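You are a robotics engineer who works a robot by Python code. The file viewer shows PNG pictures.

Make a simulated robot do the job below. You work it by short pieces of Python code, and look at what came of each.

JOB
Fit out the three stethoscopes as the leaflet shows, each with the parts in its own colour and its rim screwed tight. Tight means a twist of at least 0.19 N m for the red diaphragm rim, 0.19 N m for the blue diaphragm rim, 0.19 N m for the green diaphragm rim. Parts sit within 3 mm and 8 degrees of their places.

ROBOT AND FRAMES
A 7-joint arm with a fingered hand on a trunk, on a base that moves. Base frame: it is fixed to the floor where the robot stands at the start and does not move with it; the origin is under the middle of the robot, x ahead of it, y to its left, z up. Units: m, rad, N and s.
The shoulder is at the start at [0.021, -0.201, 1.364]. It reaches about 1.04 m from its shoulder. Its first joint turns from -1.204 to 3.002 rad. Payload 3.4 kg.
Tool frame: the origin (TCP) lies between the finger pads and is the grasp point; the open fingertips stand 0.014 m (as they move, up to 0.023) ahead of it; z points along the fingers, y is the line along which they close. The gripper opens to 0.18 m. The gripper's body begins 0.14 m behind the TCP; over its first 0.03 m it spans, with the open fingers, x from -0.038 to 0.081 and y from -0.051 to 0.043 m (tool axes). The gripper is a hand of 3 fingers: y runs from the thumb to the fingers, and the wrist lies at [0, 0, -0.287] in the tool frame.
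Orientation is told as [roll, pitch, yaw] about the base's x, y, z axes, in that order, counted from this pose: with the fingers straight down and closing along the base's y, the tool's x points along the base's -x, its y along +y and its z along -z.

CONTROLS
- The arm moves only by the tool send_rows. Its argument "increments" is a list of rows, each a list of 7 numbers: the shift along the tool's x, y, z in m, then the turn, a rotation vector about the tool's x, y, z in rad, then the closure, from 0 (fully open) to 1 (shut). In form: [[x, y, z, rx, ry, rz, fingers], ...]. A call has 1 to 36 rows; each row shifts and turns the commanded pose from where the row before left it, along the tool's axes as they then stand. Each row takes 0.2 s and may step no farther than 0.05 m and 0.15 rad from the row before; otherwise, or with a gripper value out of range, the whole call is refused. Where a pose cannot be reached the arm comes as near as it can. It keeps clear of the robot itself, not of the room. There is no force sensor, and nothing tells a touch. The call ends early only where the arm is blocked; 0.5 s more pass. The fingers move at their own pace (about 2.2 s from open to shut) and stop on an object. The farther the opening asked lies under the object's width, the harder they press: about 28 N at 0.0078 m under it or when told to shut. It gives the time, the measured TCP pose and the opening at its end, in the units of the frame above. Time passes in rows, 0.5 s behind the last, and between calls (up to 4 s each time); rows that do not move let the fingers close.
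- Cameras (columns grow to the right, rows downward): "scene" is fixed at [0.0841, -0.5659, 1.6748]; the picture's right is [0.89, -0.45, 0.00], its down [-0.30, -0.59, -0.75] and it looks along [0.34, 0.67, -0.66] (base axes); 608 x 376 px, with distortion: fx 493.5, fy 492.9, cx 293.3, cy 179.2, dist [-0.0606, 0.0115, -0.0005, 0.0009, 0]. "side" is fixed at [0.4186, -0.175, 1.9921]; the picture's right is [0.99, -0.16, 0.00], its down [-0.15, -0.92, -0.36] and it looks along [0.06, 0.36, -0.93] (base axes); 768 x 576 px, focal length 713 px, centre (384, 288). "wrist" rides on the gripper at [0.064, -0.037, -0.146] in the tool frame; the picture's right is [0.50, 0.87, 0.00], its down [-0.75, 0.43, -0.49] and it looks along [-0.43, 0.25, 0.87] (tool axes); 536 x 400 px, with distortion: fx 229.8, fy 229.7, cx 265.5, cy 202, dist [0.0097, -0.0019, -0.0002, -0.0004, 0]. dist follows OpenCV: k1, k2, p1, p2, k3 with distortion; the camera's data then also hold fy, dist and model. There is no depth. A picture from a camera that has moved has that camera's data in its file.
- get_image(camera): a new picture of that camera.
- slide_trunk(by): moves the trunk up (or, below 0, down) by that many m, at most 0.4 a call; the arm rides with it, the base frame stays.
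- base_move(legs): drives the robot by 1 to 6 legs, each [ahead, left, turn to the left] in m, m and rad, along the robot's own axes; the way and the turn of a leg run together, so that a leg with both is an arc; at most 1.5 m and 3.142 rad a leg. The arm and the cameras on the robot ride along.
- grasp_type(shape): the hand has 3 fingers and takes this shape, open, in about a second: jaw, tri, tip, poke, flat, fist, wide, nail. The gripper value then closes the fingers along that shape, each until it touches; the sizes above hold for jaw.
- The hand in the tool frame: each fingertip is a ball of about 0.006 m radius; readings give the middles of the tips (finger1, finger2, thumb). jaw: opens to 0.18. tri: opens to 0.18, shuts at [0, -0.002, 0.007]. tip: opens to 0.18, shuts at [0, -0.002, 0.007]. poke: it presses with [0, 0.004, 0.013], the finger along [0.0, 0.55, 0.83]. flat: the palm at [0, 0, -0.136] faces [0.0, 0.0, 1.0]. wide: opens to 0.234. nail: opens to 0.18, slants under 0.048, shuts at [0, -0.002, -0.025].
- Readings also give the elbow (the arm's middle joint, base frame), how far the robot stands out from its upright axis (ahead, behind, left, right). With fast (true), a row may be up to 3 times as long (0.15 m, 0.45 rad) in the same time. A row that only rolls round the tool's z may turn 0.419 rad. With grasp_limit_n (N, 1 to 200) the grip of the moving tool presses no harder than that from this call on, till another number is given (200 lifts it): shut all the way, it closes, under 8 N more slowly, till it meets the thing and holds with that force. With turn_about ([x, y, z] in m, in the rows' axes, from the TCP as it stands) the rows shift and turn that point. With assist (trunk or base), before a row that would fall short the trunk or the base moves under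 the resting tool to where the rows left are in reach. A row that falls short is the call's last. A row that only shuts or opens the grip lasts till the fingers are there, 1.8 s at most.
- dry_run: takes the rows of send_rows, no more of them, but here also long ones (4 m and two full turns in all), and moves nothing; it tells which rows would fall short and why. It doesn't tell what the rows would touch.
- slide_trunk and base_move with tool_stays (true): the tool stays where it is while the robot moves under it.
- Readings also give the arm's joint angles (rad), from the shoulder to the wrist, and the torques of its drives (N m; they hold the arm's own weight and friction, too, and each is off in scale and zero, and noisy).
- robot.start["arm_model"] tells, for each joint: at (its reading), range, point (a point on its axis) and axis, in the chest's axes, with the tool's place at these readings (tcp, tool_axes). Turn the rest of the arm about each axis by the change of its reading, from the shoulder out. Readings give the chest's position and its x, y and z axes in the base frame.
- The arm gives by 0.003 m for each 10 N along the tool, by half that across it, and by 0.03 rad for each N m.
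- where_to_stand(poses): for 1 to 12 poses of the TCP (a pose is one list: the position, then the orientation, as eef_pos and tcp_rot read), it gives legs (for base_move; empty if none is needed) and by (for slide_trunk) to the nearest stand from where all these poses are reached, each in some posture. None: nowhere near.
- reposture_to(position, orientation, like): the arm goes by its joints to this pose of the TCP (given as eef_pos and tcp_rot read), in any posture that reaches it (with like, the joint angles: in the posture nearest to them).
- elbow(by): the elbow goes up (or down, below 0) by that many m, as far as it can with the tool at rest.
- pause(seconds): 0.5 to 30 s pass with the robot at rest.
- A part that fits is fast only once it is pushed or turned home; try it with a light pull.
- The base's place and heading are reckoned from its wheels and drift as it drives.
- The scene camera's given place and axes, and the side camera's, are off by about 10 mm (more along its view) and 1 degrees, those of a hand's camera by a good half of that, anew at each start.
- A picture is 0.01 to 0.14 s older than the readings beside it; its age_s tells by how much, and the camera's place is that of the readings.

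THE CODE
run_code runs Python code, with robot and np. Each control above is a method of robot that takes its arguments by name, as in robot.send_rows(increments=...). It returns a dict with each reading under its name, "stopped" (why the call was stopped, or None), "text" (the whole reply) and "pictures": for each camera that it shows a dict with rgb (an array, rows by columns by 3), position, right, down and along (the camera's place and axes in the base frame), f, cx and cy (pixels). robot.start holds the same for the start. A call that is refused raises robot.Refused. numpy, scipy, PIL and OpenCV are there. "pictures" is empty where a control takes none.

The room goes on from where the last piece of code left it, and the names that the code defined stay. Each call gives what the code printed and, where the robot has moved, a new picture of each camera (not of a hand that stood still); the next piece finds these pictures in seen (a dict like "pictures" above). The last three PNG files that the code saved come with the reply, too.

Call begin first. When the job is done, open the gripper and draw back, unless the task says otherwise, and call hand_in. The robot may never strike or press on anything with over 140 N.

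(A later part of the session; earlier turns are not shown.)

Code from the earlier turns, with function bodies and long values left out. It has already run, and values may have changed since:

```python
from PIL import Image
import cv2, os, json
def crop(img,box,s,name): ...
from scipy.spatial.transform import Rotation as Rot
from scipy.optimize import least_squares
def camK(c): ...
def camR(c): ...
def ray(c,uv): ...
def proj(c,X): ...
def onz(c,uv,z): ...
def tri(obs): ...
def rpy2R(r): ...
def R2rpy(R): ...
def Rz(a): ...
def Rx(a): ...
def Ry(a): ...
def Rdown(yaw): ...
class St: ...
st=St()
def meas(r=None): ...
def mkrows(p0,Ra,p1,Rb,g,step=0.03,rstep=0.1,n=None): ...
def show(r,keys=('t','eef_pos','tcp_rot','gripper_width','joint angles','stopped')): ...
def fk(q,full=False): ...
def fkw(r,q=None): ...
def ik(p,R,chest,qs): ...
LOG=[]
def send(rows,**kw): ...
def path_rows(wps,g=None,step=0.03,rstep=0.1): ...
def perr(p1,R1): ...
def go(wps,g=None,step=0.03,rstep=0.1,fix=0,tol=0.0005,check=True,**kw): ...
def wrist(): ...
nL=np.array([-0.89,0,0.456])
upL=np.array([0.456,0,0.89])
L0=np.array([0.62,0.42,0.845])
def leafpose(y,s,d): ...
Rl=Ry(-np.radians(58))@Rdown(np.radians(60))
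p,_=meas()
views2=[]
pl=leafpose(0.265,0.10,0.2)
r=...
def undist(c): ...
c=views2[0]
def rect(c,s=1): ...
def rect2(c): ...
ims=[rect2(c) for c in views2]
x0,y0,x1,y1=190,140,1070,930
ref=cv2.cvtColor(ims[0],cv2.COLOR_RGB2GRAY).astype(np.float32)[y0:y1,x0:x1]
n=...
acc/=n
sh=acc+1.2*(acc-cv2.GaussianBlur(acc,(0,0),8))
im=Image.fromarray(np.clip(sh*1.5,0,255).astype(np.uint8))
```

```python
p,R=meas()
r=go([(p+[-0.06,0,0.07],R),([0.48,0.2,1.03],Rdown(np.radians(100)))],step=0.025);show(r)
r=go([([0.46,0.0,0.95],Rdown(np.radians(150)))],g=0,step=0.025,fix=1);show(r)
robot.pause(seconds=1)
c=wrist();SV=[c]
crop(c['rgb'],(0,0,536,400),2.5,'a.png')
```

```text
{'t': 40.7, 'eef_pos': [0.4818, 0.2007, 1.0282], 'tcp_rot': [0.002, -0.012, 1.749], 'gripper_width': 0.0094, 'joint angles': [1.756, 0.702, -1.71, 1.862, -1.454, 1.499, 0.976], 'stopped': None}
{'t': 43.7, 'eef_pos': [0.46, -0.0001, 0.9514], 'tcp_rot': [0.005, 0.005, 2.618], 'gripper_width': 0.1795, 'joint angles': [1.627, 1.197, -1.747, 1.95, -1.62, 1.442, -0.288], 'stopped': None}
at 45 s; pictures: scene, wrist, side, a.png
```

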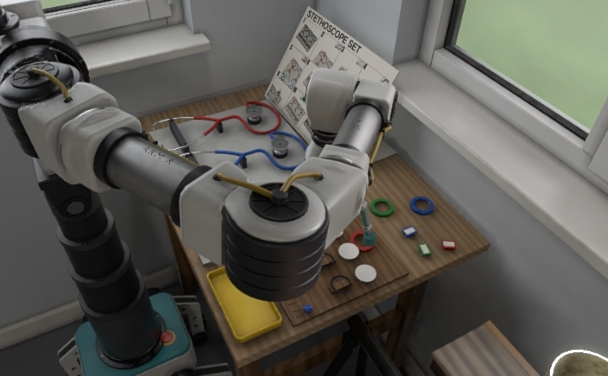

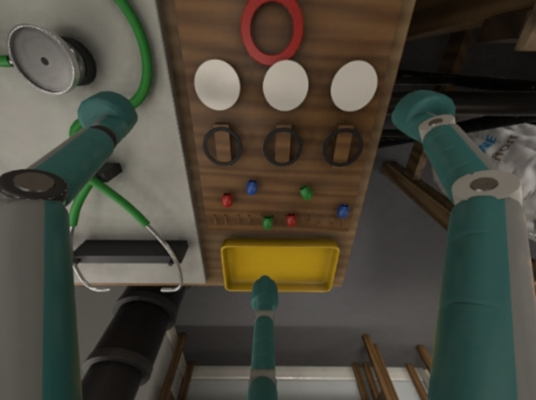

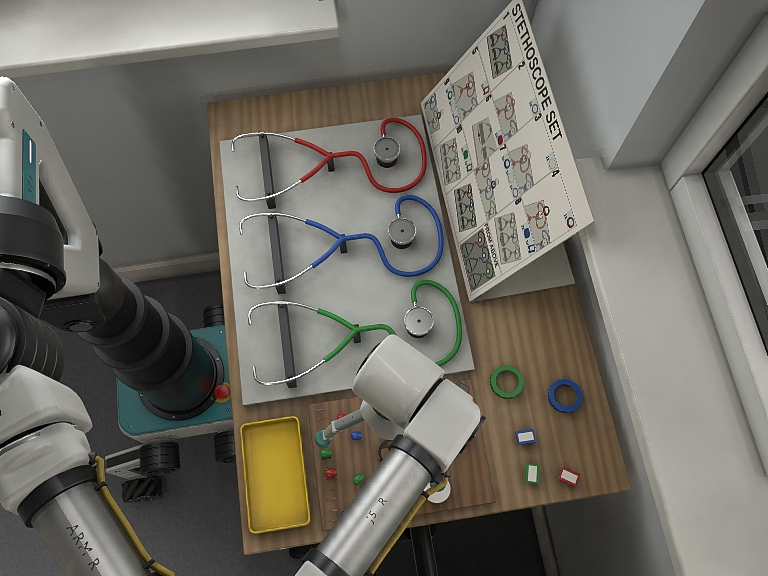

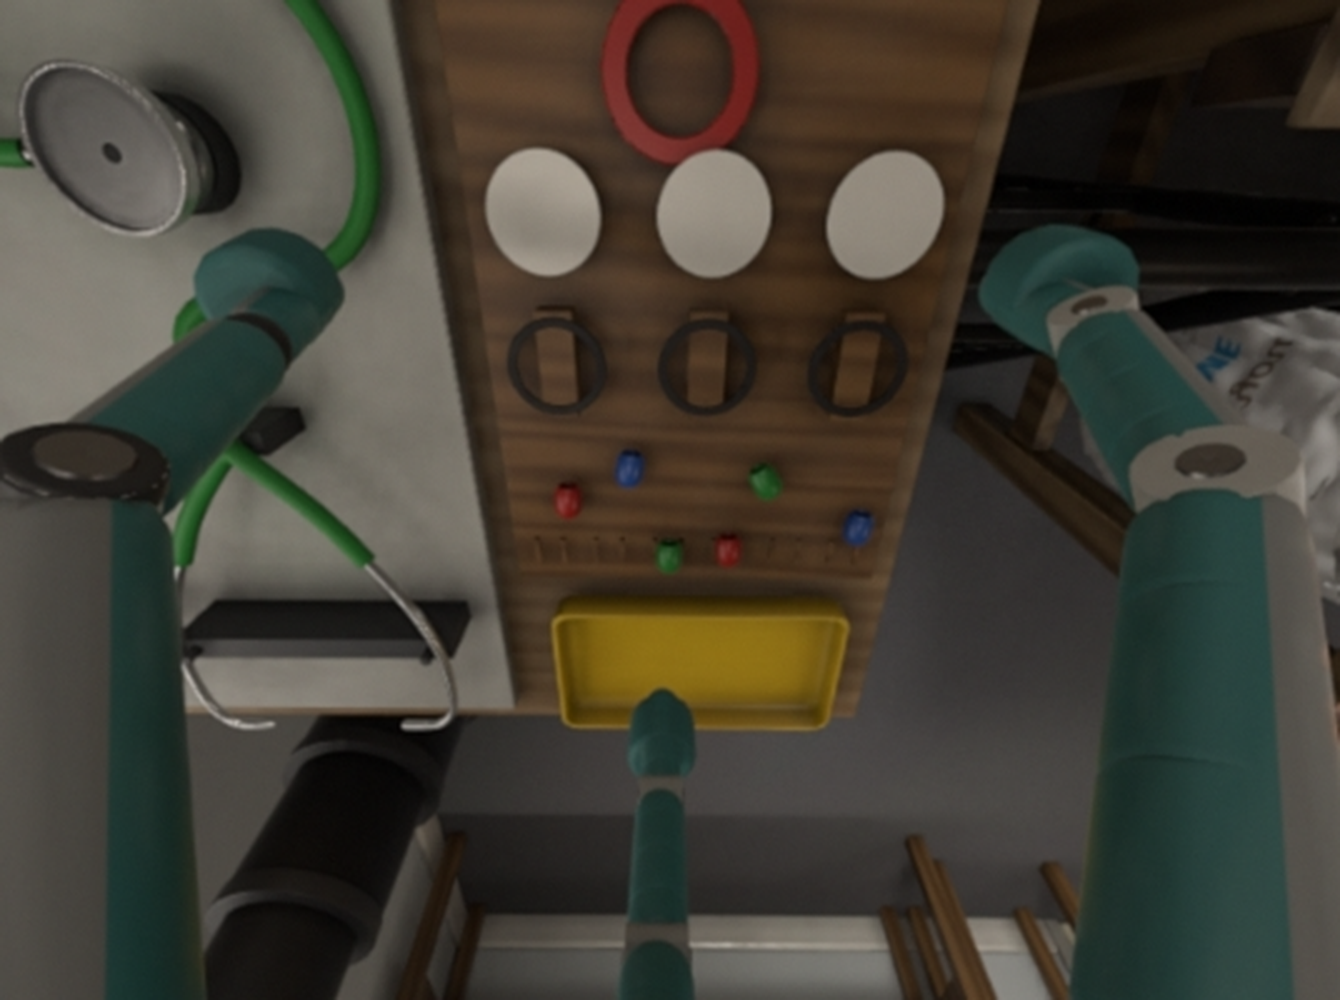

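```python
def snap(wait=0.6):
    if wait: st.r=robot.pause(seconds=wait)
    r=robot.get_image(camera='wrist'); c=dict(r['pictures']['wrist'])
    rr=r if 'eef_pos' in r else st.r
    c['tp'],c['tR']=meas(rr); c['tips']=np.array(rr['fingertips']); c['q']=np.array(rr['joint angles']); c['w']=rr['gripper_width']
    return c
SV=[snap()]
print(robot.get_image(camera='wrist').keys())
d=np.radians
plan=[([0.47,-0.01,0.92],Rdown(d(210))),([0.46,-0.01,0.93],Rdown(d(270))),([0.44,-0.01,0.93],Rdown(d(320))),([0.44,-0.01,0.98],Rdown(d(240))),
([0.42,-0.01,0.93],Ry(d(-20))@Rdown(d(150))),([0.46,-0.01,0.93],Rdown(d(90))),([0.47,-0.01,0.93],Rdown(d(30))),([0.46,-0.03,0.95],Rx(d(15))@Rdown(d(60))),([0.46,0.0,0.95],Rx(d(-15))@Rdown(d(120)))]
for p,R in plan:
    r=go([(p,R)],step=0.02,rstep=0.14);c=snap();SV.append(c);print(r['joint angles'],perr(p,R))
def sheet(cs,name,cols=3,s=1):
    ims=[c['rgb'] if isinstance(c,dict) else c for c in cs]
    while len(ims)%cols: ims.append(np.zeros_like(ims[0]))
    im=Image.fromarray(np.vstack([np.hstack(ims[i:i+cols]) for i in range(0,len(ims),cols)]))
    if s!=1: im=im.resize((int(im.width*s),int(im.height*s)),Image.LANCZOS)
    im.save(name)
sheet(SV[1:],'a.png')
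```

```text
dict_keys(['stopped', 'text', 'taken', 'pictures'])
[1.536, 1.185, -1.74, 1.881, -1.655, 1.374, -1.381] (array([-0.0003, -0.001 ,  0.0006]), array([-0.0064, -0.0049,  0.003 ]))
[1.587, 1.211, -1.766, 1.934, -1.651, 1.393, -2.405] (array([0.0007, 0.0003, 0.0006]), array([0.006 , 0.002 , 0.0012]))
DRY: would fall short: row 6, 7 (row 6: joint 7 at its end (1 is at the shoulder); short by 0.002 m and 0.122 rad; another posture of the arm reaches the last pose; with assist the robot looks for a place from which the rows are in reach)
fingertips at the last pose, as now bent (base frame): [[0.408, 0.081, 0.924], [0.536, -0.026, 0.924], [0.379, -0.083, 0.923]]
Traceback (most recent call last):
  File "code17", line 14, in <module>
    r=go([(p,R)],step=0.02,rstep=0.14);c=snap();SV.append(c);print(r['joint angles'],perr(p,R))
  File "code9", line 24, in go
    print('DRY:',d['text']); raise RuntimeError('not reachable')
                             ^^^^^^^^^^^^^^^^^^^^^^^^^^^^^^^^^^^
RuntimeError: not reachable
at 51 s; pictures: scene, wrist, side
```

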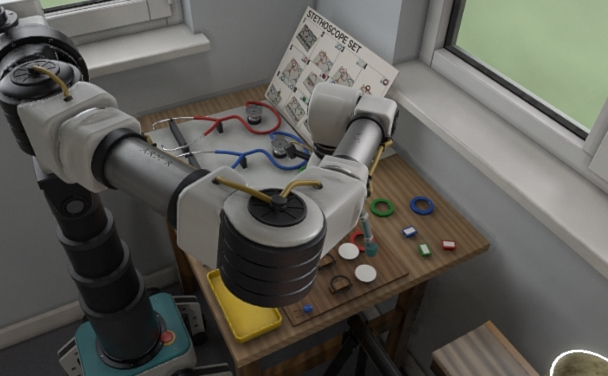

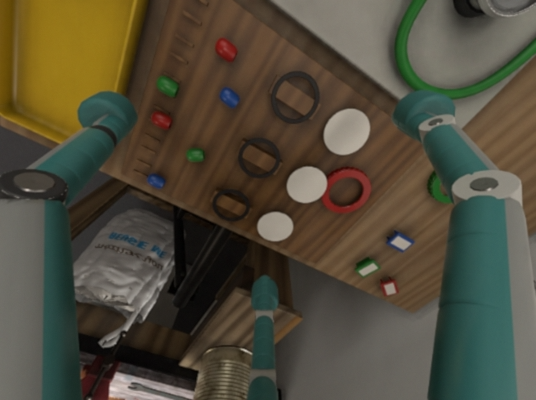

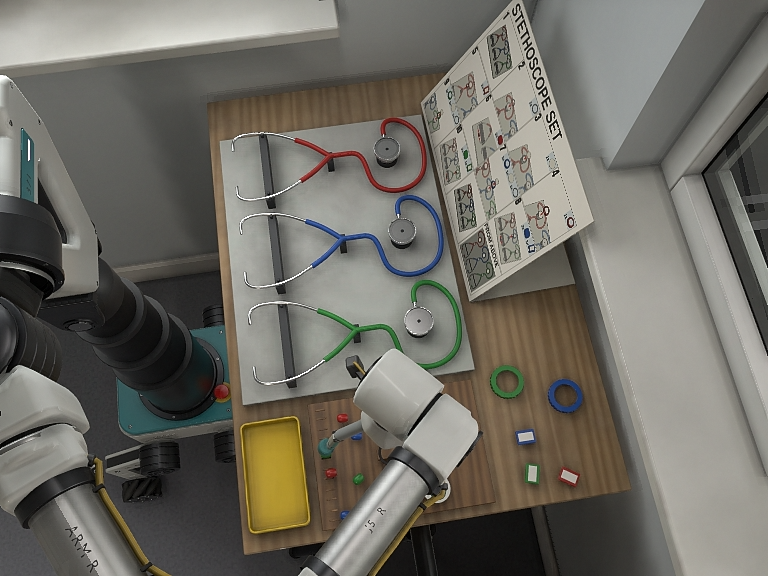

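```python
plan=plan[3:]+[([0.46,-0.01,0.93],Rdown(d(60))),([0.46,-0.01,0.93],Rdown(d(-15)))]
for p,R in plan:
    r=go([(p,R)],step=0.02,rstep=0.14);c=snap();SV.append(c);print(r['joint angles'],perr(p,R))
def sheet(cs,name,cols=3,s=1):
    ims=[c['rgb'] if isinstance(c,dict) else c for c in cs]
    while len(ims)%cols: ims.append(np.zeros_like(ims[0]))
    im=Image.fromarray(np.vstack([np.hstack(ims[i:i+cols]) for i in range(0,len(ims),cols)]))
    if s!=1: im=im.resize((int(im.width*s),int(im.height*s)),Image.LANCZOS)
    im.save(name)
sheet(SV,'a.png')
for c in SV: print(c['tR'].T@(c['position']-c['tp']), Rot.from_matrix(c['tR'].T@camR(c)).as_rotvec())
```

```text
[1.553, 1.265, -1.606, 2.012, -1.614, 1.517, -1.869] (array([-0.0007, -0.0015,  0.0003]), array([ 0.0005,  0.0009, -0.0054]))
[1.349, 1.477, -1.569, 2.335, -2.04, 1.204, -0.087] (array([ 0.0008,  0.0004, -0.0015]), array([-0.0039,  0.0028,  0.0072]))
[1.347, 1.218, -1.468, 1.927, -1.693, 1.492, 0.716] (array([ 0.0006, -0.0006,  0.0008]), array([ 0.    , -0.006 , -0.0012]))
[1.335, 1.201, -1.445, 1.902, -1.7, 1.496, 1.747] (array([-0.0012,  0.0007,  0.0004]), array([ 0.0011,  0.0041, -0.0064]))
[1.276, 1.391, -1.391, 1.847, -1.424, 1.346, 0.951] (array([ 0.0007, -0.0009,  0.0004]), array([-0.0034, -0.    ,  0.0036]))
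[1.412, 1.042, -1.475, 1.977, -1.833, 1.766, 0.403] (array([-0.0005,  0.0008, -0.0009]), array([-0.0006,  0.001 , -0.0007]))
[1.333, 1.223, -1.419, 1.941, -1.689, 1.522, 1.248] (array([-0.0007,  0.0007,  0.0002]), array([-0.0005, -0.0009,  0.0022]))
[1.293, 1.223, -1.377, 1.943, -1.698, 1.529, 2.546] (array([ 0.0016, -0.0017,  0.0003]), array([-0.0027, -0.0024, -0.0068]))
[ 0.0643 -0.0378 -0.1438] [-0.4675 -0.2727  1.0209]
[ 0.066  -0.037  -0.1435] [-0.4668 -0.2698  1.0229]
[ 0.0643 -0.0348 -0.1449] [-0.4662 -0.2687  1.0226]
[ 0.0629 -0.0372 -0.1453] [-0.4665 -0.2681  1.0245]
[ 0.0642 -0.0367 -0.1438] [-0.4675 -0.2707  1.024 ]
[ 0.0647 -0.0379 -0.1446] [-0.4664 -0.269   1.0232]
[ 0.0638 -0.0361 -0.1444] [-0.4661 -0.2681  1.0243]
[ 0.063  -0.0372 -0.1443] [-0.4658 -0.2684  1.0227]
[ 0.0644 -0.0379 -0.1441] [-0.4678 -0.2709  1.0238]
[ 0.0619 -0.0359 -0.1433] [-0.4645 -0.2682  1.024 ]
[ 0.0624 -0.0383 -0.1433] [-0.465  -0.2708  1.0254]
at 73 s; pictures: scene, wrist, side, a.png
```

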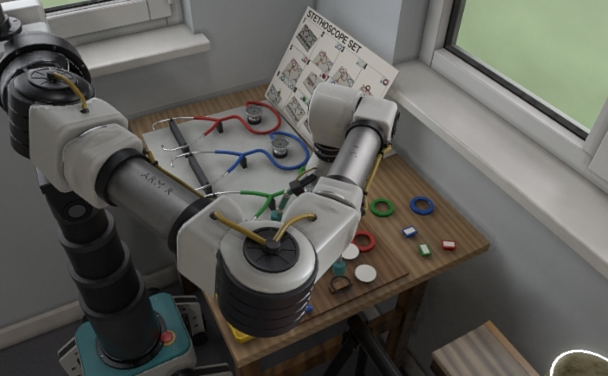

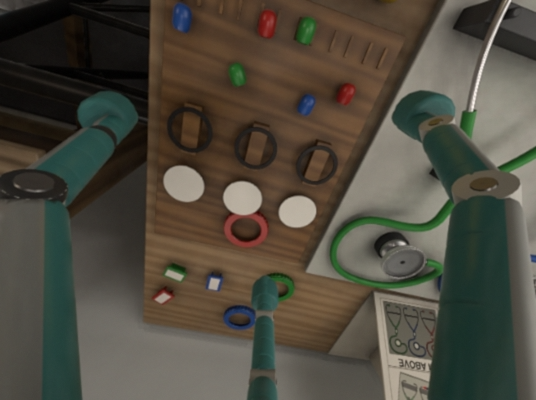

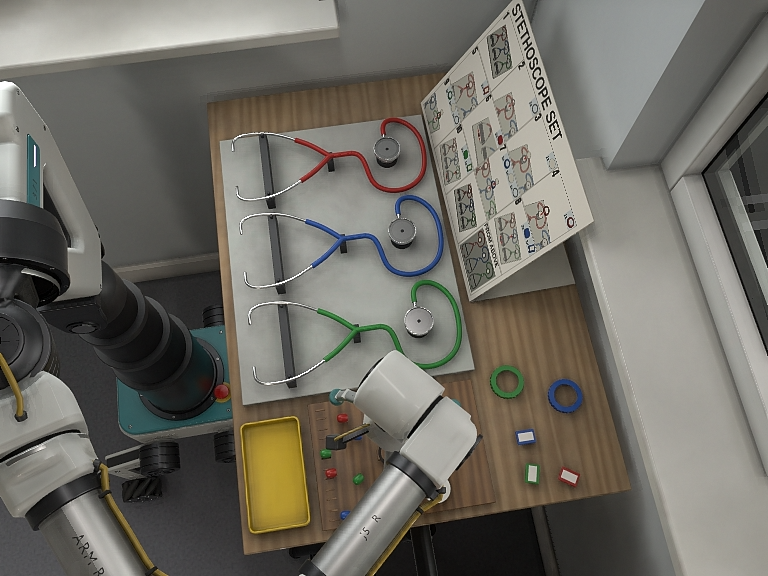

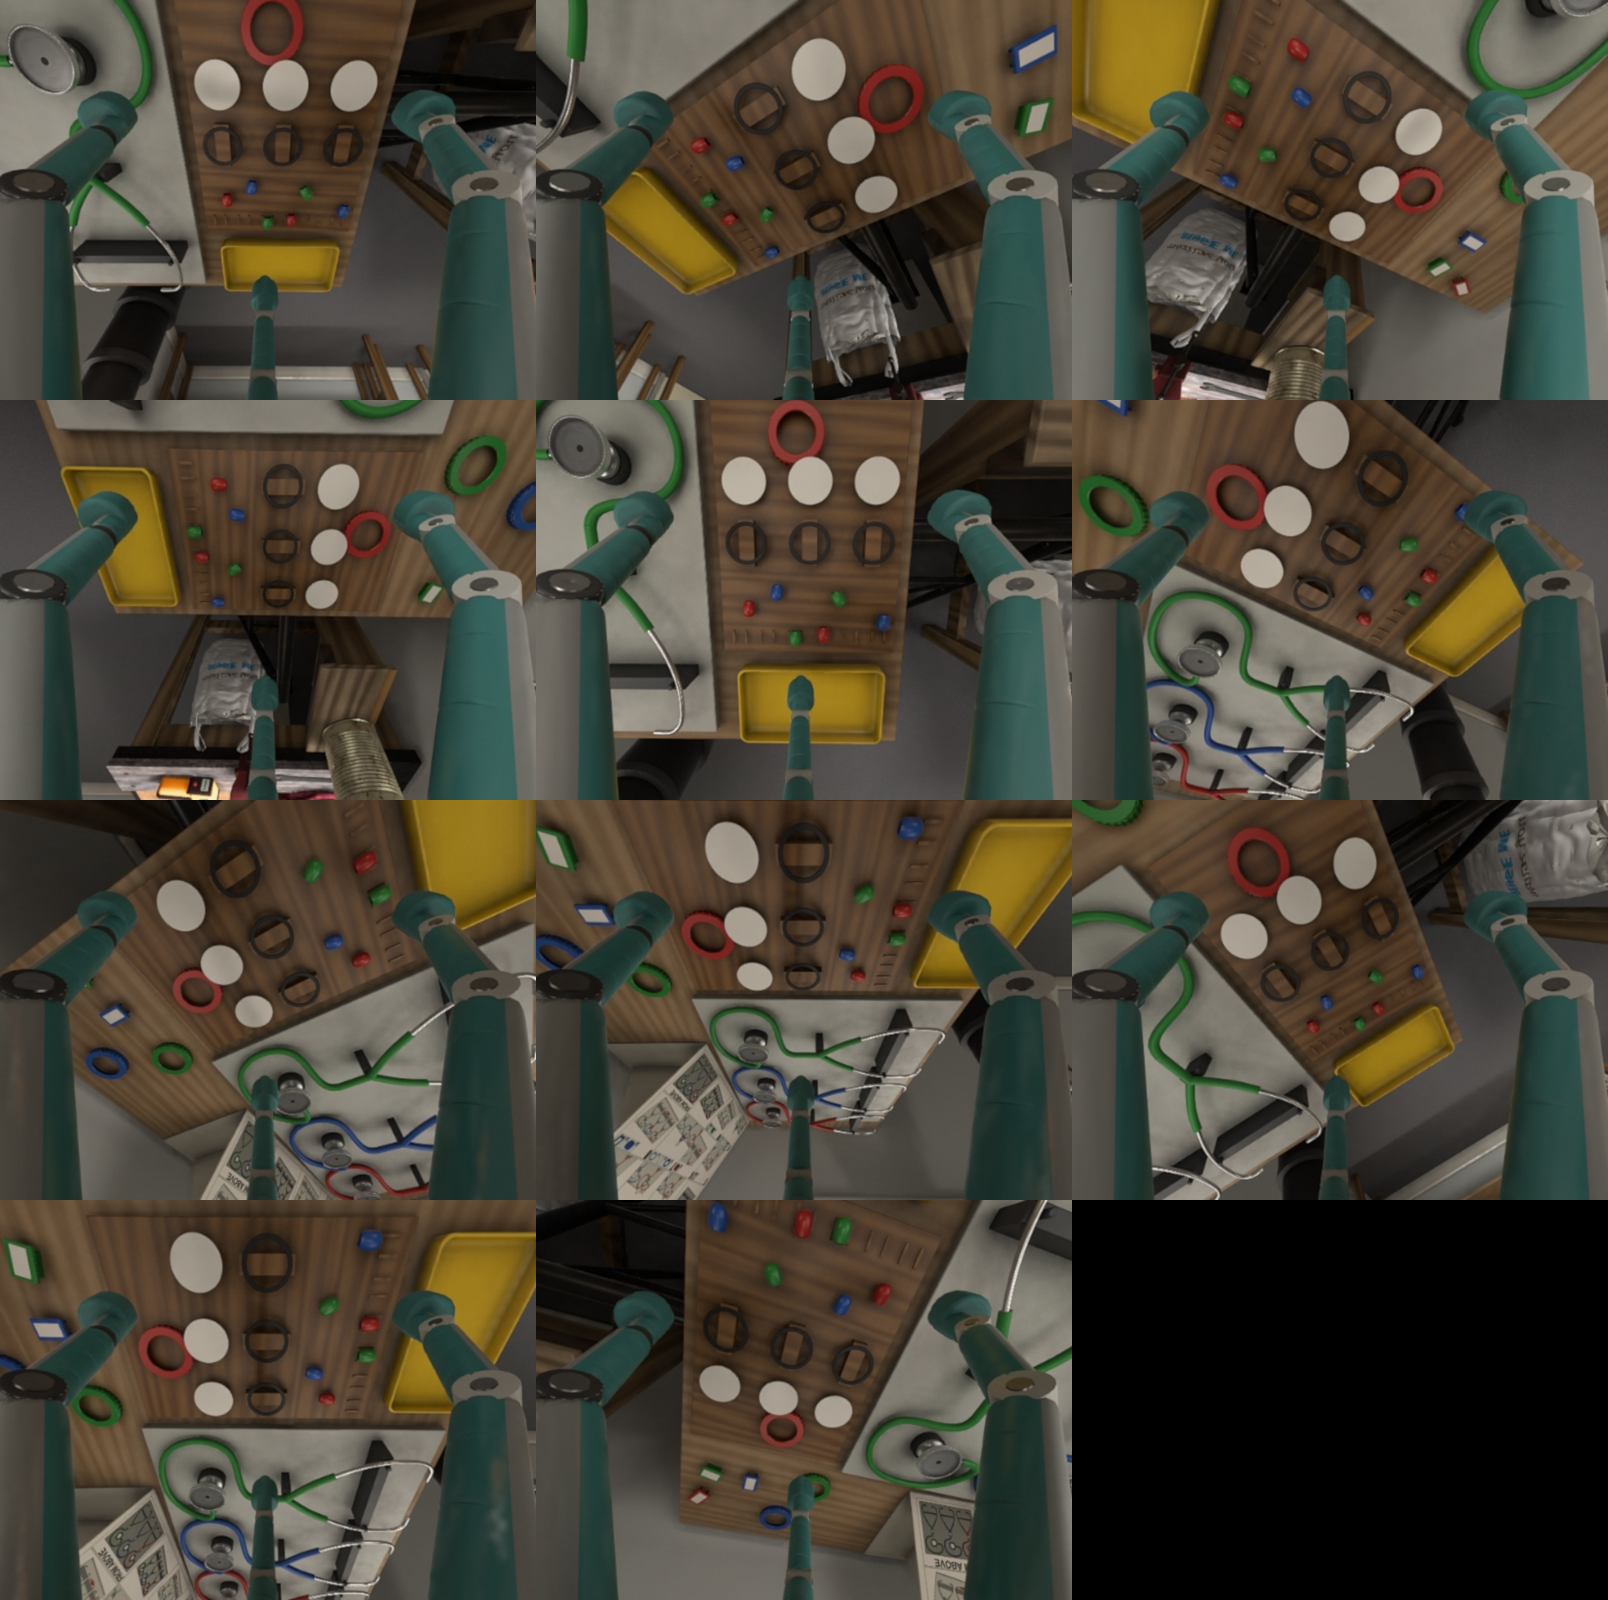

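```python
from scipy import ndimage as ndi
def colmask(img,col):
    f=img.astype(float);r,g,b=f[...,0],f[...,1],f[...,2];s=r+g+b+1
    if col=='red': return (r/s>0.55)&(r>45)&(g<0.42*r)
    if col=='green': return (g/s>0.44)&(g>1.35*b)&(g>1.3*r)&(g>28)
    if col=='blue': return (b/s>0.45)&(b>1.3*g)&(b>30)
    if col=='white': return (b>100)&(b/s>0.28)
def blob(img,col,uv,rad=14):
    m=ndi.binary_fill_holes(colmask(img,col));lab,n=ndi.label(m)
    if n==0: return None
    cs=np.array(ndi.center_of_mass(m,lab,range(1,n+1)))[:,::-1];ar=ndi.sum(m,lab,range(1,n+1))
    dd=np.linalg.norm(cs-uv,axis=1)+(ar<25)*1e3;i=dd.argmin()
    if dd[i]>rad: return None
    return cs[i],lab==i+1
def fitcirc(P):
    A=np.c_[2*P[:,:2],np.ones(len(P))];s=np.linalg.lstsq(A,(P[:,:2]**2).sum(1),rcond=None)[0]
    return s[:2],np.sqrt(s[2]+s[0]**2+s[1]**2)
def disc_centre(c,uv,z):
    b=blob(c['rgb'],'white',uv,20)
    if b is None: return None
    up=cv2.resize(c['rgb'][...,2],None,fx=4,fy=4,interpolation=cv2.INTER_CUBIC)
    mm=cv2.resize(ndi.binary_dilation(b[1],iterations=3).astype(np.uint8),None,fx=4,fy=4,interpolation=cv2.INTER_NEAREST)>0
    hi=np.median(c['rgb'][...,2][b[1]]);m=((up>(hi+40)/2)&mm).astype(np.uint8)
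    cn=max(cv2.findContours(m,cv2.RETR_EXTERNAL,cv2.CHAIN_APPROX_NONE)[0],key=len)[:,0].astype(float)
    P=onz(c,(cn+0.5)/4-0.5,z);cc,rr=fitcirc(P)
    return proj(c,np.r_[cc,z]),rr,np.std(np.linalg.norm(P[:,:2]-cc,axis=1))
c=SV[0]
init={'d1':('white',(217,85)),'d2':('white',(285,85)),'d3':('white',(354,86)),'r1':('red',(227,200)),'b1':('blue',(252,187)),'g1':('green',(267,222)),'r2':('red',(291,220)),'g2':('green',(306,192)),'b2':('blue',(343,211))}
c2=SV[10];i2={'d1':(297,211),'d2':(242,197),'d3':(184,183),'r1':(346,94),'b1':(307,104),'g1':(305,30),'r2':(267,23),'g2':(237,74),'b2':(181,17)}
X0={k:tri([(c,v[1]),(c2,i2[k])])[0] for k,v in init.items()}
OBS=[]
for i,c in enumerate(SV):
    for k,(col,_) in init.items():
        uv=proj(c,X0[k])
        if col=='white':
            o=disc_centre(c,uv,X0[k][2])
            if o and o[2]<0.0006: OBS.append((i,k,o[0],1.0))
        else:
            o=blob(c['rgb'],col,uv)
            if o and not (i==5 and k=='b2'): OBS.append((i,k,o[0],0.5))
print(len(OBS));print(X0)
keys=list(init)
camR0=Rot.from_rotvec([-0.4664,-0.2694,1.0234]).as_matrix()
def corr(c,x,mode='cam'):
    o=dict(c)
    if mode=='cam': Rc=camR(c);pc=np.array(c['position'])
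    else: Rc=c['tR']@camR0;pc=c['tp']+c['tR']@np.array([0.064,-0.037,-0.144])
    o['position']=pc+Rc@x[:3];Rn=Rc@Rot.from_rotvec(x[3:6]).as_matrix()
    o['right'],o['down'],o['along']=Rn.T;return o
for mode in('cam','tool'):
    def f(x):
        cs=[corr(c,x,mode) for c in SV];X=x[6:].reshape(-1,3)
        return np.concatenate([(proj(cs[i],X[keys.index(k)])-uv)*w for i,k,uv,w in OBS])
    s=least_squares(f,np.r_[np.zeros(6),np.concatenate([X0[k] for k in keys])],loss='soft_l1')
    print(mode,s.x[:6],'rms',np.sqrt(np.mean(s.fun**2)));print(s.x[6:].reshape(-1,3))
    res=s.fun.reshape(-1,2)
    print([np.mean([res[j] for j,o in enumerate(OBS) if o[0]==i],0).round(2) for i in range(len(SV))])
    if mode=='cam': solc=s
    else: solt=s
```

```text
97
{'d1': array([0.5223, 0.0488, 0.8305]), 'd2': array([ 0.5223, -0.0211,  0.8276]), 'd3': array([ 0.5213, -0.0912,  0.8292]), 'r1': array([0.3856, 0.0511, 0.8273]), 'b1': array([0.404 , 0.0176, 0.826 ]), 'g1': array([ 0.3484, -0.0033,  0.8245]), 'r2': array([ 0.3528, -0.0368,  0.8263]), 'g2': array([ 0.3968, -0.054 ,  0.8258]), 'b2': array([ 0.3684, -0.1072,  0.8278])}
cam [ 0.0007 -0.0013  0.0021 -0.0109  0.0047 -0.021 ] rms 0.3826701081112662
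[[ 0.5189  0.0485  0.8401]
 [ 0.5197 -0.0184  0.8402]
 [ 0.5205 -0.0852  0.8406]
 [ 0.3864  0.0476  0.8325]
 [ 0.4056  0.0159  0.8336]
 [ 0.3528 -0.0054  0.8338]
 [ 0.3574 -0.0376  0.8333]
 [ 0.3996 -0.0532  0.8335]
 [ 0.3735 -0.1046  0.8342]]
[array([ 0.29, -0.24]), array([0.03, 0.21]), array([-0.46, -0.72]), array([0.08, 0.35]), array([ 0.03, -0.09]), array([-0.47,  0.26]), array([-0.43,  0.26]), array([-0.18, -0.11]), array([ 0.2 , -0.13]), array([ 0.42, -0.13]), array([0.65, 0.2 ])]
tool [ 0.0031 -0.0038  0.0078 -0.0186 -0.0092 -0.0021] rms 0.45890753813217344
[[ 0.5176  0.045   0.8422]
 [ 0.517  -0.0198  0.842 ]
 [ 0.5163 -0.0846  0.8423]
 [ 0.3892  0.0474  0.8347]
 [ 0.4071  0.0162  0.8355]
 [ 0.3555 -0.0031  0.8356]
 [ 0.3593 -0.0345  0.835 ]
 [ 0.3999 -0.0507  0.8352]
 [ 0.3732 -0.1001  0.8356]]
[array([-0.13, -0.21]), array([ 0.14, -0.22]), array([ 0.32, -0.22]), array([-0.19,  0.31]), array([ 0.16, -0.07]), array([-0.35, -0.35]), array([ 0.61, -0.07]), array([-0.39,  0.03]), array([0.1 , 0.08]), array([0.69, 0.86]), array([-1.1 , -0.06])]
at 73 s; pictures: none, as the robot has not moved
```

```python
for c in SV: print((c['position']-c['tp']-c['tR']@np.array([0.064,-0.037,-0.144])), Rot.from_matrix(camR(c)@(c['tR']@camR0).T).as_rotvec())
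plan=[([0.36,-0.02,0.93],Rdown(d(10))),([0.40,0.10,0.96],Rdown(d(60))),([0.40,-0.12,0.93],Rdown(d(60))),([0.56,-0.10,0.93],Rdown(d(60))),([0.66,-0.03,0.93],Rdown(d(100))),([0.58,0.02,0.94],Rdown(d(150))),
([0.46,0.0,1.06],Rdown(d(150))),([0.38,0.0,0.92],Rdown(d(150))),([0.42,0.12,0.96],Rdown(d(240))),([0.54,0.08,0.96],Rdown(d(240))),([0.46,-0.08,0.92],Rdown(d(240))),([0.46,-0.02,0.94],Rx(d(-25))@Rdown(d(240)))]
for p,R in plan:
    r=go([(p,R)],step=0.02,rstep=0.14);c=snap();SV.append(c)
sheet(SV[11:],'a.png')
```

```text
[ 0.0006  0.0005 -0.0002] [0.0027 0.0026 0.0016]
[ 0.0017  0.001  -0.0005] [-0.0003  0.0005  0.0004]
[0.0022 0.0003 0.0009] [0.0005 0.     0.0009]
[-0.0007 -0.0008  0.0013] [ 0.0006 -0.0013 -0.0007]
[ 0.     -0.0004 -0.0002] [ 0.0006  0.0015 -0.0007]
[ 0.0009 -0.0007  0.0006] [-0.0003  0.0002  0.0003]
[-0.0003  0.0008  0.0004] [-0.0002  0.0014 -0.0006]
[0.0007 0.0007 0.0005] [-0.001   0.0001  0.001 ]
[0.001  0.0001 0.0001] [ 0.0013  0.0012 -0.001 ]
[ 0.0001  0.0024 -0.0007] [-0.0021  0.0002 -0.0003]
[ 0.0012 -0.0017 -0.0007] [-0.0014  0.0002 -0.0023]
at 107 s; pictures: scene, wrist, side, a.png
```

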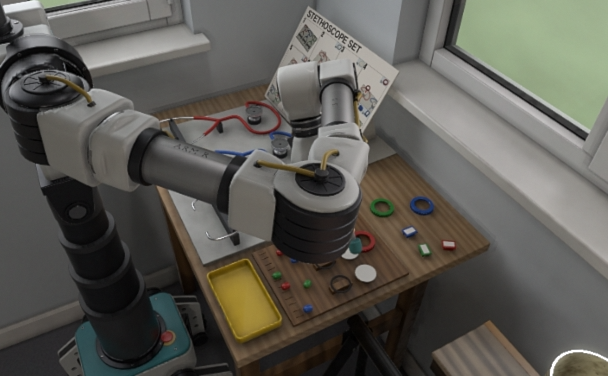

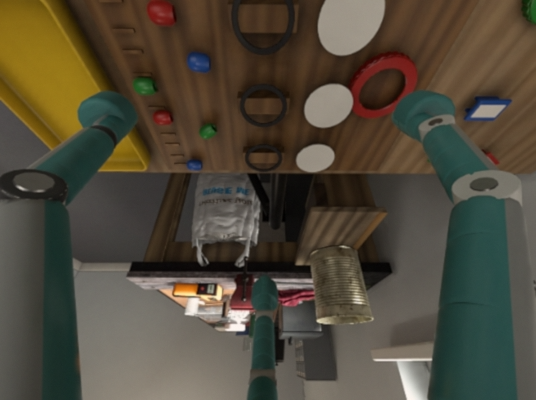

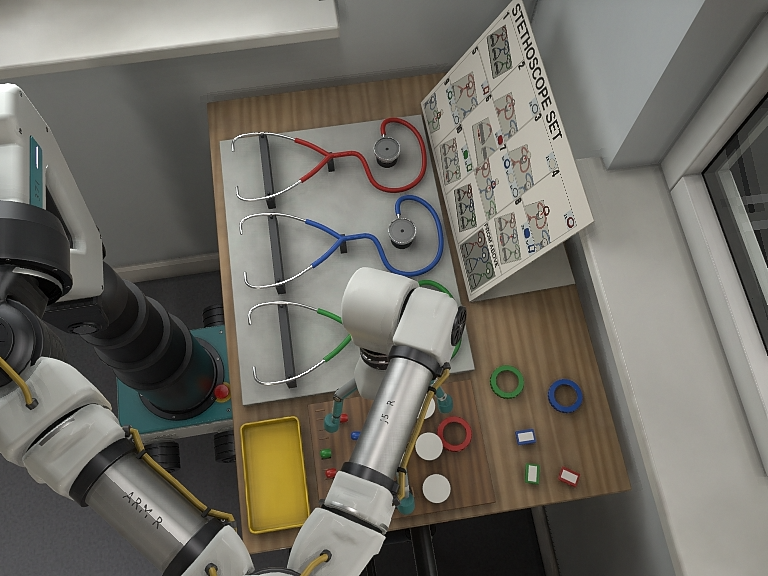

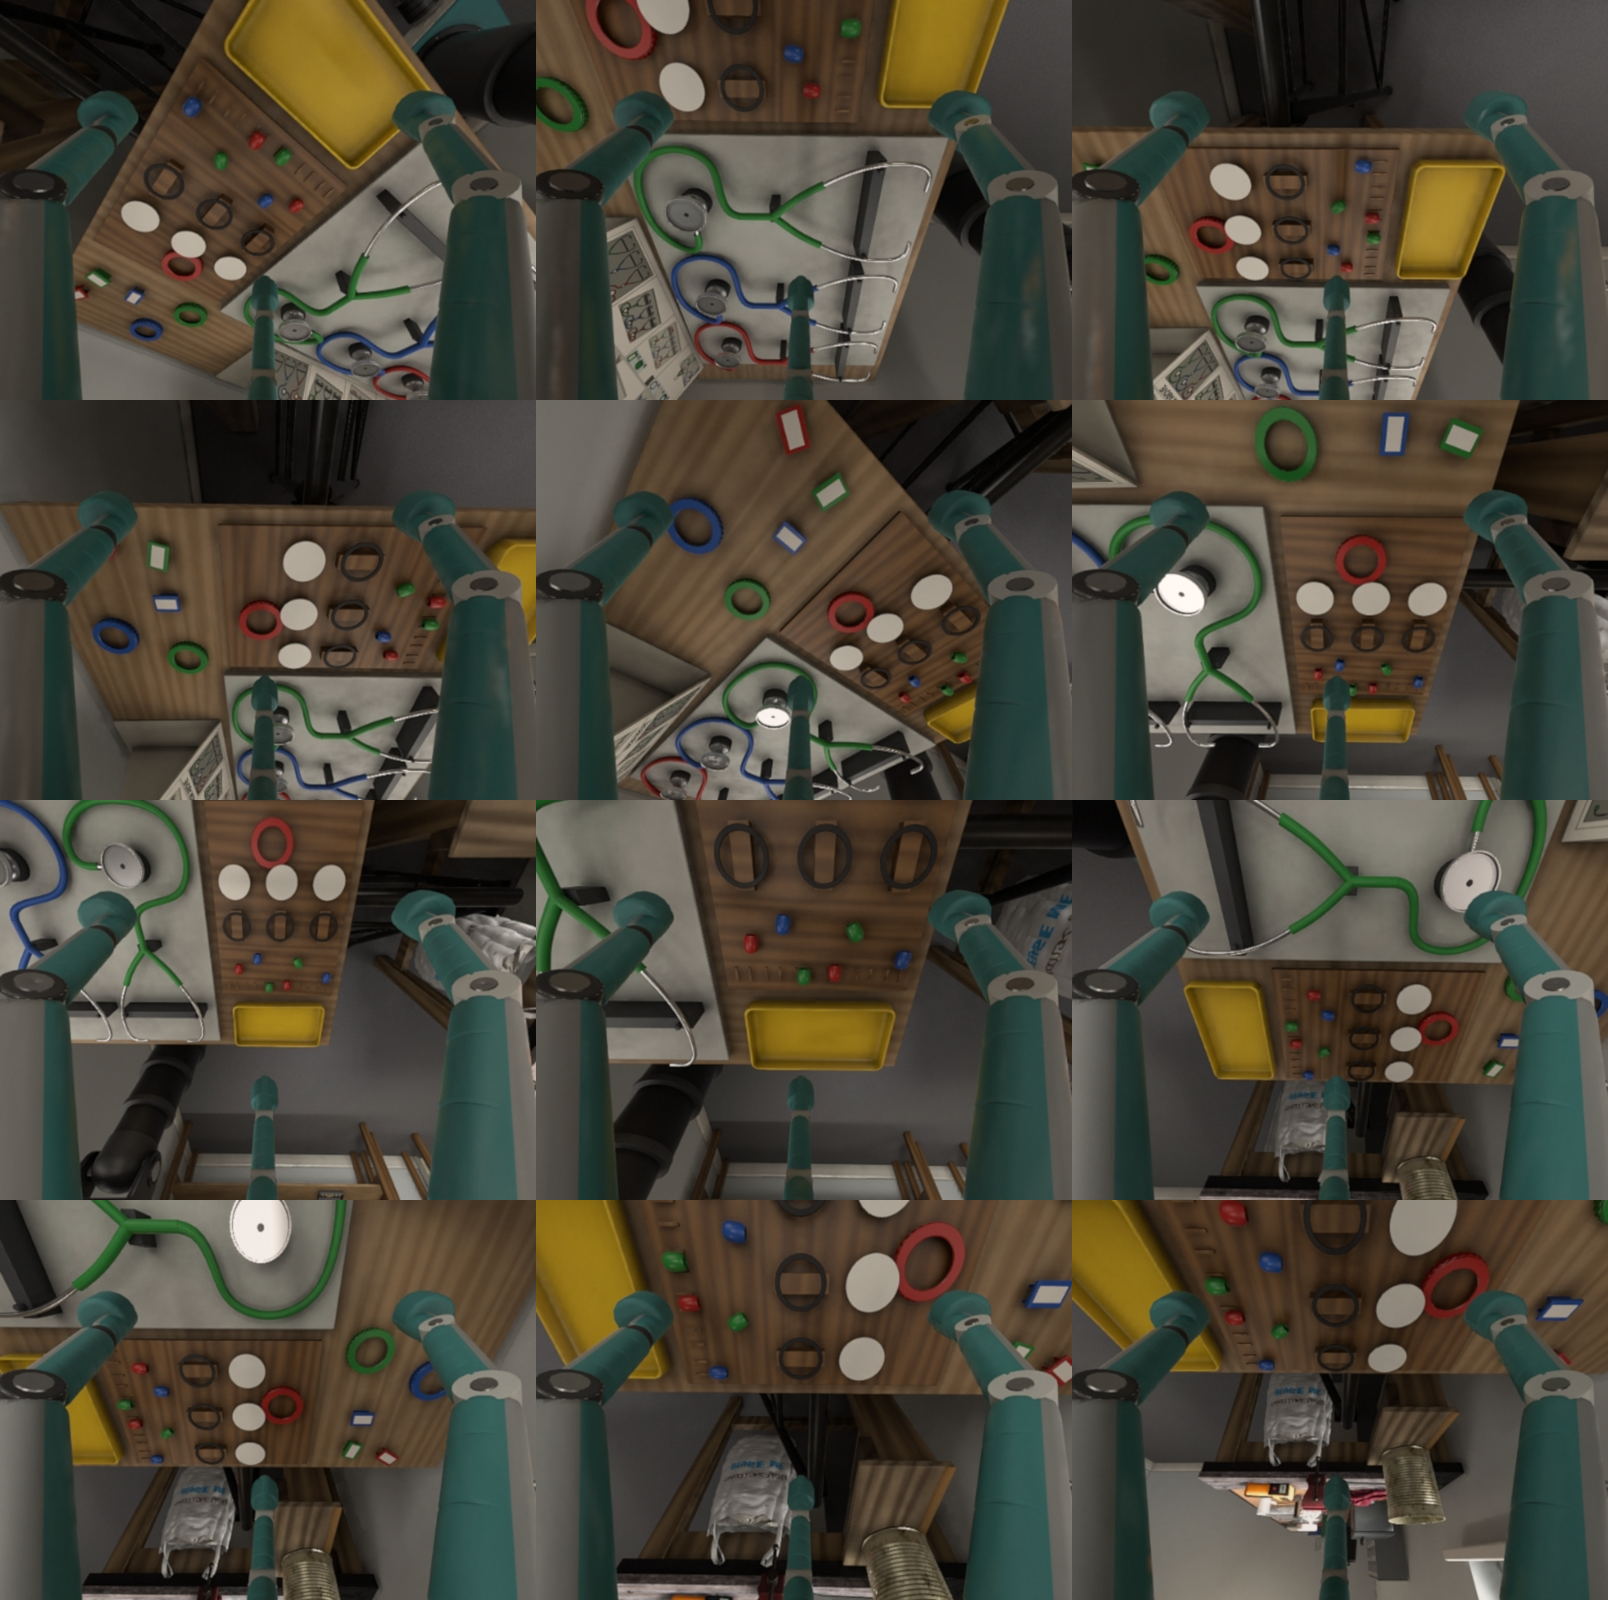

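```python
X0=dict(zip(keys,solt.x[6:].reshape(-1,3)))
OBS=[]
for i,c in enumerate(SV):
    cc=corr(c,solt.x,'tool')
    for k,(col,_) in init.items():
        uv=proj(cc,X0[k])
        if not(8<uv[0]<528 and 8<uv[1]<392): continue
        if col=='white':
            o=disc_centre(cc,uv,X0[k][2])
            if o and o[2]<0.0006: OBS.append((i,k,o[0],1.0))
        else:
            o=blob(c['rgb'],col,uv,7)
            if o and not (i==5 and k=='b2'): OBS.append((i,k,o[0],0.4))
print(len(OBS),[sum(o[0]==i for o in OBS) for i in range(len(SV))])
from scipy.sparse import lil_matrix
def pproj(c,X):
    Xc=(np.atleast_2d(X)-c[0])@c[1];xy=Xc[:,:2]/Xc[:,2:];r2=(xy**2).sum(1,keepdims=True)
    k1,k2,p1,p2=0.0097,-0.0019,-0.0002,-0.0004
    x,y=xy[:,:1],xy[:,1:]
    xd=xy*(1+k1*r2+k2*r2*r2)+np.c_[2*p1*x*y+p2*(r2+2*x*x),p1*(r2+2*y*y)+2*p2*x*y]
    return xd*[229.8,229.7]+[265.5,202]
byv=[[o for o in OBS if o[0]==i] for i in range(len(SV))]
def run(mode):
    N=len(SV)
    base=[(np.array(c['position']),camR(c)) if mode=='cam' else (c['tp']+c['tR']@np.array([0.064,-0.037,-0.144]),c['tR']@camR0) for c in SV]
    def f(x):
        X=x[6:33].reshape(-1,3);E=x[33:].reshape(-1,6);out=[];dR=Rot.from_rotvec(x[3:6]).as_matrix();ER=Rot.from_rotvec(E[:,3:]).as_matrix()
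        for i in range(N):
            p,R=base[i];cam=(p+R@x[:3]+E[i,:3],ER[i]@R@dR)
            if byv[i]: out.append(((pproj(cam,X[[keys.index(o[1]) for o in byv[i]]])-np.array([o[2] for o in byv[i]]))*np.array([[o[3]] for o in byv[i]])/0.15).ravel())
        out.append((E/np.array([.0007]*3+[.0015]*3)).ravel())
        return np.concatenate(out)
    s=least_squares(f,np.r_[solt.x,np.zeros(6*N)],loss='soft_l1',f_scale=2,x_scale=0.001)
    E=s.x[33:].reshape(-1,6)
    cov=np.linalg.inv(s.jac.T@s.jac)
    print(mode,s.cost,s.x[:6],np.sqrt(np.diag(cov))[:6]);print(s.x[6:33].reshape(-1,3));print('E rms',np.sqrt((E**2).mean(0)))
    return s,E
sc,Ec=run('cam');stl,Et=run('tool')
print(np.c_[Ec,Et]*1000)
```

```text
192 [9, 9, 9, 9, 9, 8, 8, 9, 9, 9, 9, 9, 4, 9, 8, 8, 9, 9, 6, 9, 9, 7, 8]
cam 82.28370546955944 [ 0.0032 -0.0026  0.0058 -0.0115 -0.0098 -0.0013] [0.0004 0.0007 0.0012 0.0009 0.0014 0.0019]
[[ 0.5198  0.0463  0.8396]
 [ 0.5191 -0.0197  0.8396]
 [ 0.5184 -0.0857  0.8396]
 [ 0.3887  0.0487  0.8324]
 [ 0.407   0.017   0.833 ]
 [ 0.3543 -0.0027  0.8332]
 [ 0.3582 -0.0347  0.8327]
 [ 0.3996 -0.0511  0.8329]
 [ 0.3721 -0.1016  0.8328]]
E rms [0.0005 0.0004 0.0006 0.0005 0.0011 0.0014]
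tool 84.59935654277682 [ 0.003  -0.0011  0.0036 -0.0112 -0.0086 -0.0019] [0.0004 0.0007 0.0011 0.0009 0.0014 0.0019]
[[ 0.5193  0.0461  0.841 ]
 [ 0.5187 -0.0201  0.8411]
 [ 0.5181 -0.0863  0.8411]
 [ 0.388   0.0484  0.8339]
 [ 0.4063  0.0165  0.8345]
 [ 0.3535 -0.0033  0.8347]
 [ 0.3574 -0.0353  0.8342]
 [ 0.399  -0.0517  0.8345]
 [ 0.3715 -0.1024  0.8343]]
E rms [0.0006 0.0006 0.0005 0.0005 0.001  0.0012]
[[ 0.6309 -0.3799 -0.0735 -0.5513 -0.5925 -0.7889  0.4652  0.2031 -0.5527  0.3801 -0.2176  0.3099]
 [-0.2932 -0.2913  0.0912 -0.9264 -0.0782  0.6139  0.691   0.3521 -0.6438 -0.0239 -0.9521  1.2112]
 [-0.7666  0.2941 -0.3105  0.4279  1.2397  1.3026  0.3961  0.5124 -0.0667  0.4076  0.0438  2.5087]
 [ 0.4745  0.0002  0.1643 -0.0429 -0.3341  0.9011 -0.2591 -0.5301  0.8559 -1.046   0.4073  0.1562]
 [ 0.0971  0.1161 -0.2927  0.3127  0.0914  1.2183  0.1424 -0.3998 -0.7449 -0.0961  0.1567  0.8112]
 [ 0.71    0.7382 -0.249   0.5101  0.2653 -0.6909  1.0718 -0.5028 -0.1054 -0.5978 -0.0377 -0.5495]
 [ 0.6957 -0.206   0.3965  0.2194 -0.7102 -0.013  -0.2617 -0.1638  0.2032  0.2465  0.3583 -0.2395]
 [ 0.8817 -0.8616  1.0304 -0.2935  0.0297 -0.6078  0.9408 -0.5608  0.9375 -0.3162 -0.1261  0.0784]
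 [-0.2177  0.0731 -0.2837  0.0454  0.6124 -0.6797  0.1176 -0.3923 -0.4401 -0.3765  0.2307 -1.2353]
 [-0.1027 -0.3007  1.0863  0.0319  0.7068 -0.3858 -0.4442  0.7123 -0.1901  0.4561  1.1018 -0.3469]
 [ 0.0253  0.7064  0.9085  0.8857 -0.6073  1.5501  0.3641 -1.4023 -0.2455 -1.0025 -0.5722 -0.2799]
 [-0.635  -0.0067  0.0991 -0.3182  0.3655  1.4748 -0.2114  0.1991  0.3889  0.1116 -0.5406  0.6473]
 [-0.1801 -0.2886 -0.5915 -0.3939  0.4803  0.0908 -0.9593  0.2281  0.0065  0.2533  1.1012 -0.1881]
 [-0.6491  0.0567 -0.3766 -0.4879  1.0095  0.4071 -0.203   0.5119 -0.2942  0.1664  0.5459  0.3647]
 [ 0.2312 -0.0688 -1.1176 -0.0204 -0.6279 -3.0266  0.0866  0.1927  0.1955  1.2751  0.1822 -1.9612]
 [-0.2972  0.4826 -0.3312  0.8063 -3.8693 -3.8915 -1.1801  0.1068 -0.6901 -0.1163 -3.7307 -3.1127]
 [-0.2187 -0.3069  0.0447 -0.8462 -1.6031 -1.1278 -0.0011  0.5818  0.4397  0.0944 -1.7864 -1.2843]
 [-0.348   0.4173  0.2424  0.8327  1.1926 -1.4196  0.5485  0.139   0.6156  0.3183 -0.0822 -0.6866]
 [-0.3948 -0.2237 -0.2393 -0.1492  0.3284 -0.1266 -0.696  -0.2124  0.1157 -0.0788  0.7117  0.2965]
 [ 0.8026 -0.3934  0.3215 -0.6619 -1.0254  0.8133 -0.1519  0.566   0.1343  0.3877  0.2456  0.0299]
 [ 0.0782  0.2079  0.3618 -0.3102  0.4313  0.3744  0.2866 -1.6691 -0.3186 -1.0274 -0.3953  0.9357]
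 [ 0.473   0.6989 -1.1463  0.7418 -0.5254  1.5422 -0.2844  0.7342  0.3511  0.4022  0.3265  1.7335]
 [-0.8923 -0.3761  0.2871 -0.3652  0.8504  0.1815 -0.4991 -0.0216  0.1388  0.0794  0.4292 -0.0234]]
at 107 s; pictures: none, as the robot has not moved
```

```python
mp=np.mean([c['tR'].T@(c['position']-c['tp']) for c in SV],0); mR=Rot.from_matrix([c['tR'].T@camR(c) for c in SV]).mean().as_matrix();print(mp,Rot.from_matrix(mR).as_rotvec())
def toolpose(c):
    Ra=camR(c)@mR.T;R=Rot.from_matrix([Ra,c['tR']]).mean().as_matrix()
    return 0.5*(c['tp']+c['position']-R@mp),R
def run2():
    N=len(SV);base=[]
    for c in SV:
        p,R=toolpose(c);base.append((p,R))
    def f(x):
        X=x[6:33].reshape(-1,3);E=x[33:].reshape(-1,6);out=[];dR=Rot.from_rotvec(x[3:6]).as_matrix();ER=Rot.from_rotvec(E[:,3:]).as_matrix()
        for i in range(N):
            p,R=base[i];R=ER[i]@R;cam=(p+E[i,:3]+R@(mp+x[:3]),R@mR@dR)
            out.append(((pproj(cam,X[[keys.index(o[1]) for o in byv[i]]])-np.array([o[2] for o in byv[i]]))*np.array([[o[3]] for o in byv[i]])/0.15).ravel())
        out.append((E/np.array([.0005]*3+[.0012]*3)).ravel())
        return np.concatenate(out)
    s=least_squares(f,np.r_[solt.x,np.zeros(6*N)],loss='soft_l1',f_scale=2,x_scale=0.001)
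    E=s.x[33:].reshape(-1,6);cov=np.linalg.inv(s.jac.T@s.jac)
    print(s.cost,s.x[:6],np.sqrt(np.diag(cov))[:6]);print(s.x[6:33].reshape(-1,3));print('E rms',np.sqrt((E**2).mean(0)))
    return s,E
s2,E2=run2()
CP=mp+s2.x[:3];CR=mR@Rot.from_rotvec(s2.x[3:6]).as_matrix();XP=dict(zip(keys,s2.x[6:33].reshape(-1,3)));print(CP)
def camat(c,p,R):
    o=dict(c);o['position']=p+R@CP;o['right'],o['down'],o['along']=(R@CR).T;o['P']=p;o['R']=R;return o
def cal(c): return camat(c,*toolpose(c))
SVc=[]
for c,e in zip(SV,E2):
    p,R=toolpose(c);SVc.append(camat(c,p+e[:3],Rot.from_rotvec(e[3:]).as_matrix()@R))
def look(wait=0.6): return cal(snap(wait))
r=go([([0.46,0.0,0.98],Rdown(d(150)))],step=0.02)
HS={}
for shape in('tri','tip','nail'):
    st.r=robot.grasp_type(shape=shape);print(shape,st.r['fingertips'],st.r['gripper_width'],st.r['eef_pos'])
    for g in(0.5,0.7,0.8,0.9,1.0):
        r=send([[0,0,0,0,0,0,g]]);c=look(0.5);HS[shape,g]=c;print(shape,g,c['w'],c['tips'].tolist(),c['tp'])
    send([[0,0,0,0,0,0,0.0]])
sheet([HS[s,g] for s in('tri','tip','nail') for g in(0.7,0.9,1.0)],'a.png')
```

```text
[ 0.0637 -0.037  -0.1445] [-0.4665 -0.2693  1.0234]
86.8491016256833 [ 0.001   0.0031  0.0052 -0.0114 -0.0094 -0.0016] [0.0003 0.0003 0.0009 0.0009 0.0011 0.0014]
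[[ 0.5194  0.0462  0.8406]
 [ 0.5187 -0.0199  0.8406]
 [ 0.5181 -0.086   0.8406]
 [ 0.3884  0.0485  0.8335]
 [ 0.4067  0.0167  0.834 ]
 [ 0.3539 -0.003   0.8343]
 [ 0.3578 -0.035   0.8337]
 [ 0.3993 -0.0513  0.834 ]
 [ 0.3719 -0.1019  0.8338]]
E rms [0.0004 0.0004 0.0003 0.0002 0.0009 0.001 ]
[ 0.0647 -0.0338 -0.1393]
tri [[0.083, 0.0484, 0.0072], [-0.0838, 0.0497, 0.0077], [0.0003, -0.0968, 0.0067]] 0.1795 [0.4591, -0.0003, 0.9821]
tri 0.5 0.0893 [[0.0436, 0.0262, 0.0067], [-0.0439, 0.0247, 0.0064], [-0.0001, -0.05, 0.0071]] [ 0.4591 -0.0002  0.9822]
tri 0.7 0.0535 [[0.0292, 0.0167, 0.0069], [-0.0289, 0.0154, 0.0068], [-0.0002, -0.0338, 0.007]] [ 0.4591 -0.0002  0.9822]
tri 0.8 0.0361 [[0.0212, 0.0121, 0.007], [-0.0201, 0.0128, 0.007], [-0.0002, -0.0238, 0.0067]] [ 0.4591 -0.0002  0.9822]
tri 0.9 0.0183 [[0.0142, 0.0082, 0.0072], [-0.0147, 0.0085, 0.0068], [0.0001, -0.0164, 0.0062]] [ 0.4591 -0.0002  0.9822]
tri 1.0 0.0 [[0.004, 0.003, 0.0069], [-0.0031, 0.0031, 0.0075], [-0.0004, -0.0023, 0.0053]] [ 0.4591 -0.0002  0.9822]
tip [[0.0835, 0.0486, 0.0071], [-0.0833, 0.0484, 0.0072], [0.0, -0.0955, 0.0069]] 0.1789 [0.4591, -0.0002, 0.9822]
tip 0.5 0.0897 [[0.0446, 0.0261, 0.0072], [-0.044, 0.0255, 0.0073], [-0.0005, -0.0518, 0.0082]] [ 0.4591 -0.0002  0.9822]
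tip 0.7 0.0531 [[0.0293, 0.0172, 0.0073], [-0.029, 0.0167, 0.0066], [0.0004, -0.0332, 0.0074]] [ 0.4591 -0.0002  0.9822]
tip 0.8 0.0374 [[0.0221, 0.0117, 0.0071], [-0.0208, 0.0117, 0.0078], [-0.0001, -0.0254, 0.0072]] [ 0.4591 -0.0002  0.9822]
tip 0.9 0.0195 [[0.0138, 0.0072, 0.008], [-0.0131, 0.0077, 0.0072], [0.0005, -0.0157, 0.0073]] [ 0.4591 -0.0002  0.9822]
tip 1.0 0.0 [[0.0033, 0.0047, 0.0077], [-0.0035, 0.0038, 0.0073], [0.0007, -0.0004, 0.0041]] [ 0.4591 -0.0002  0.9822]
nail [[0.0835, 0.0485, 0.0062], [-0.0825, 0.048, 0.0067], [0.0001, -0.096, 0.0072]] 0.1784 [0.4591, -0.0002, 0.9822]
nail 0.5 0.0896 [[0.0436, 0.0265, 0.0072], [-0.0438, 0.0252, 0.0073], [-0.0003, -0.0514, 0.0087]] [ 0.4591 -0.0002  0.9822]
nail 0.7 0.0536 [[0.029, 0.0159, -0.0171], [-0.0281, 0.0171, -0.0162], [0.0, -0.0342, -0.0164]] [ 0.4591 -0.0002  0.9822]
nail 0.8 0.0368 [[0.021, 0.0118, -0.025], [-0.0217, 0.013, -0.0251], [-0.0003, -0.0242, -0.0242]] [ 0.4591 -0.0002  0.9822]
nail 0.9 0.0176 [[0.0133, 0.0078, -0.0259], [-0.0134, 0.0071, -0.0247], [0.0003, -0.016, -0.0248]] [ 0.4591 -0.0002  0.9822]
nail 1.0 0.0 [[0.0046, 0.0033, -0.0267], [-0.0037, 0.0028, -0.0263], [0.0001, -0.003, -0.0271]] [ 0.4591 -0.0002  0.9822]
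at 147 s; pictures: scene, wrist, side, a.png
```

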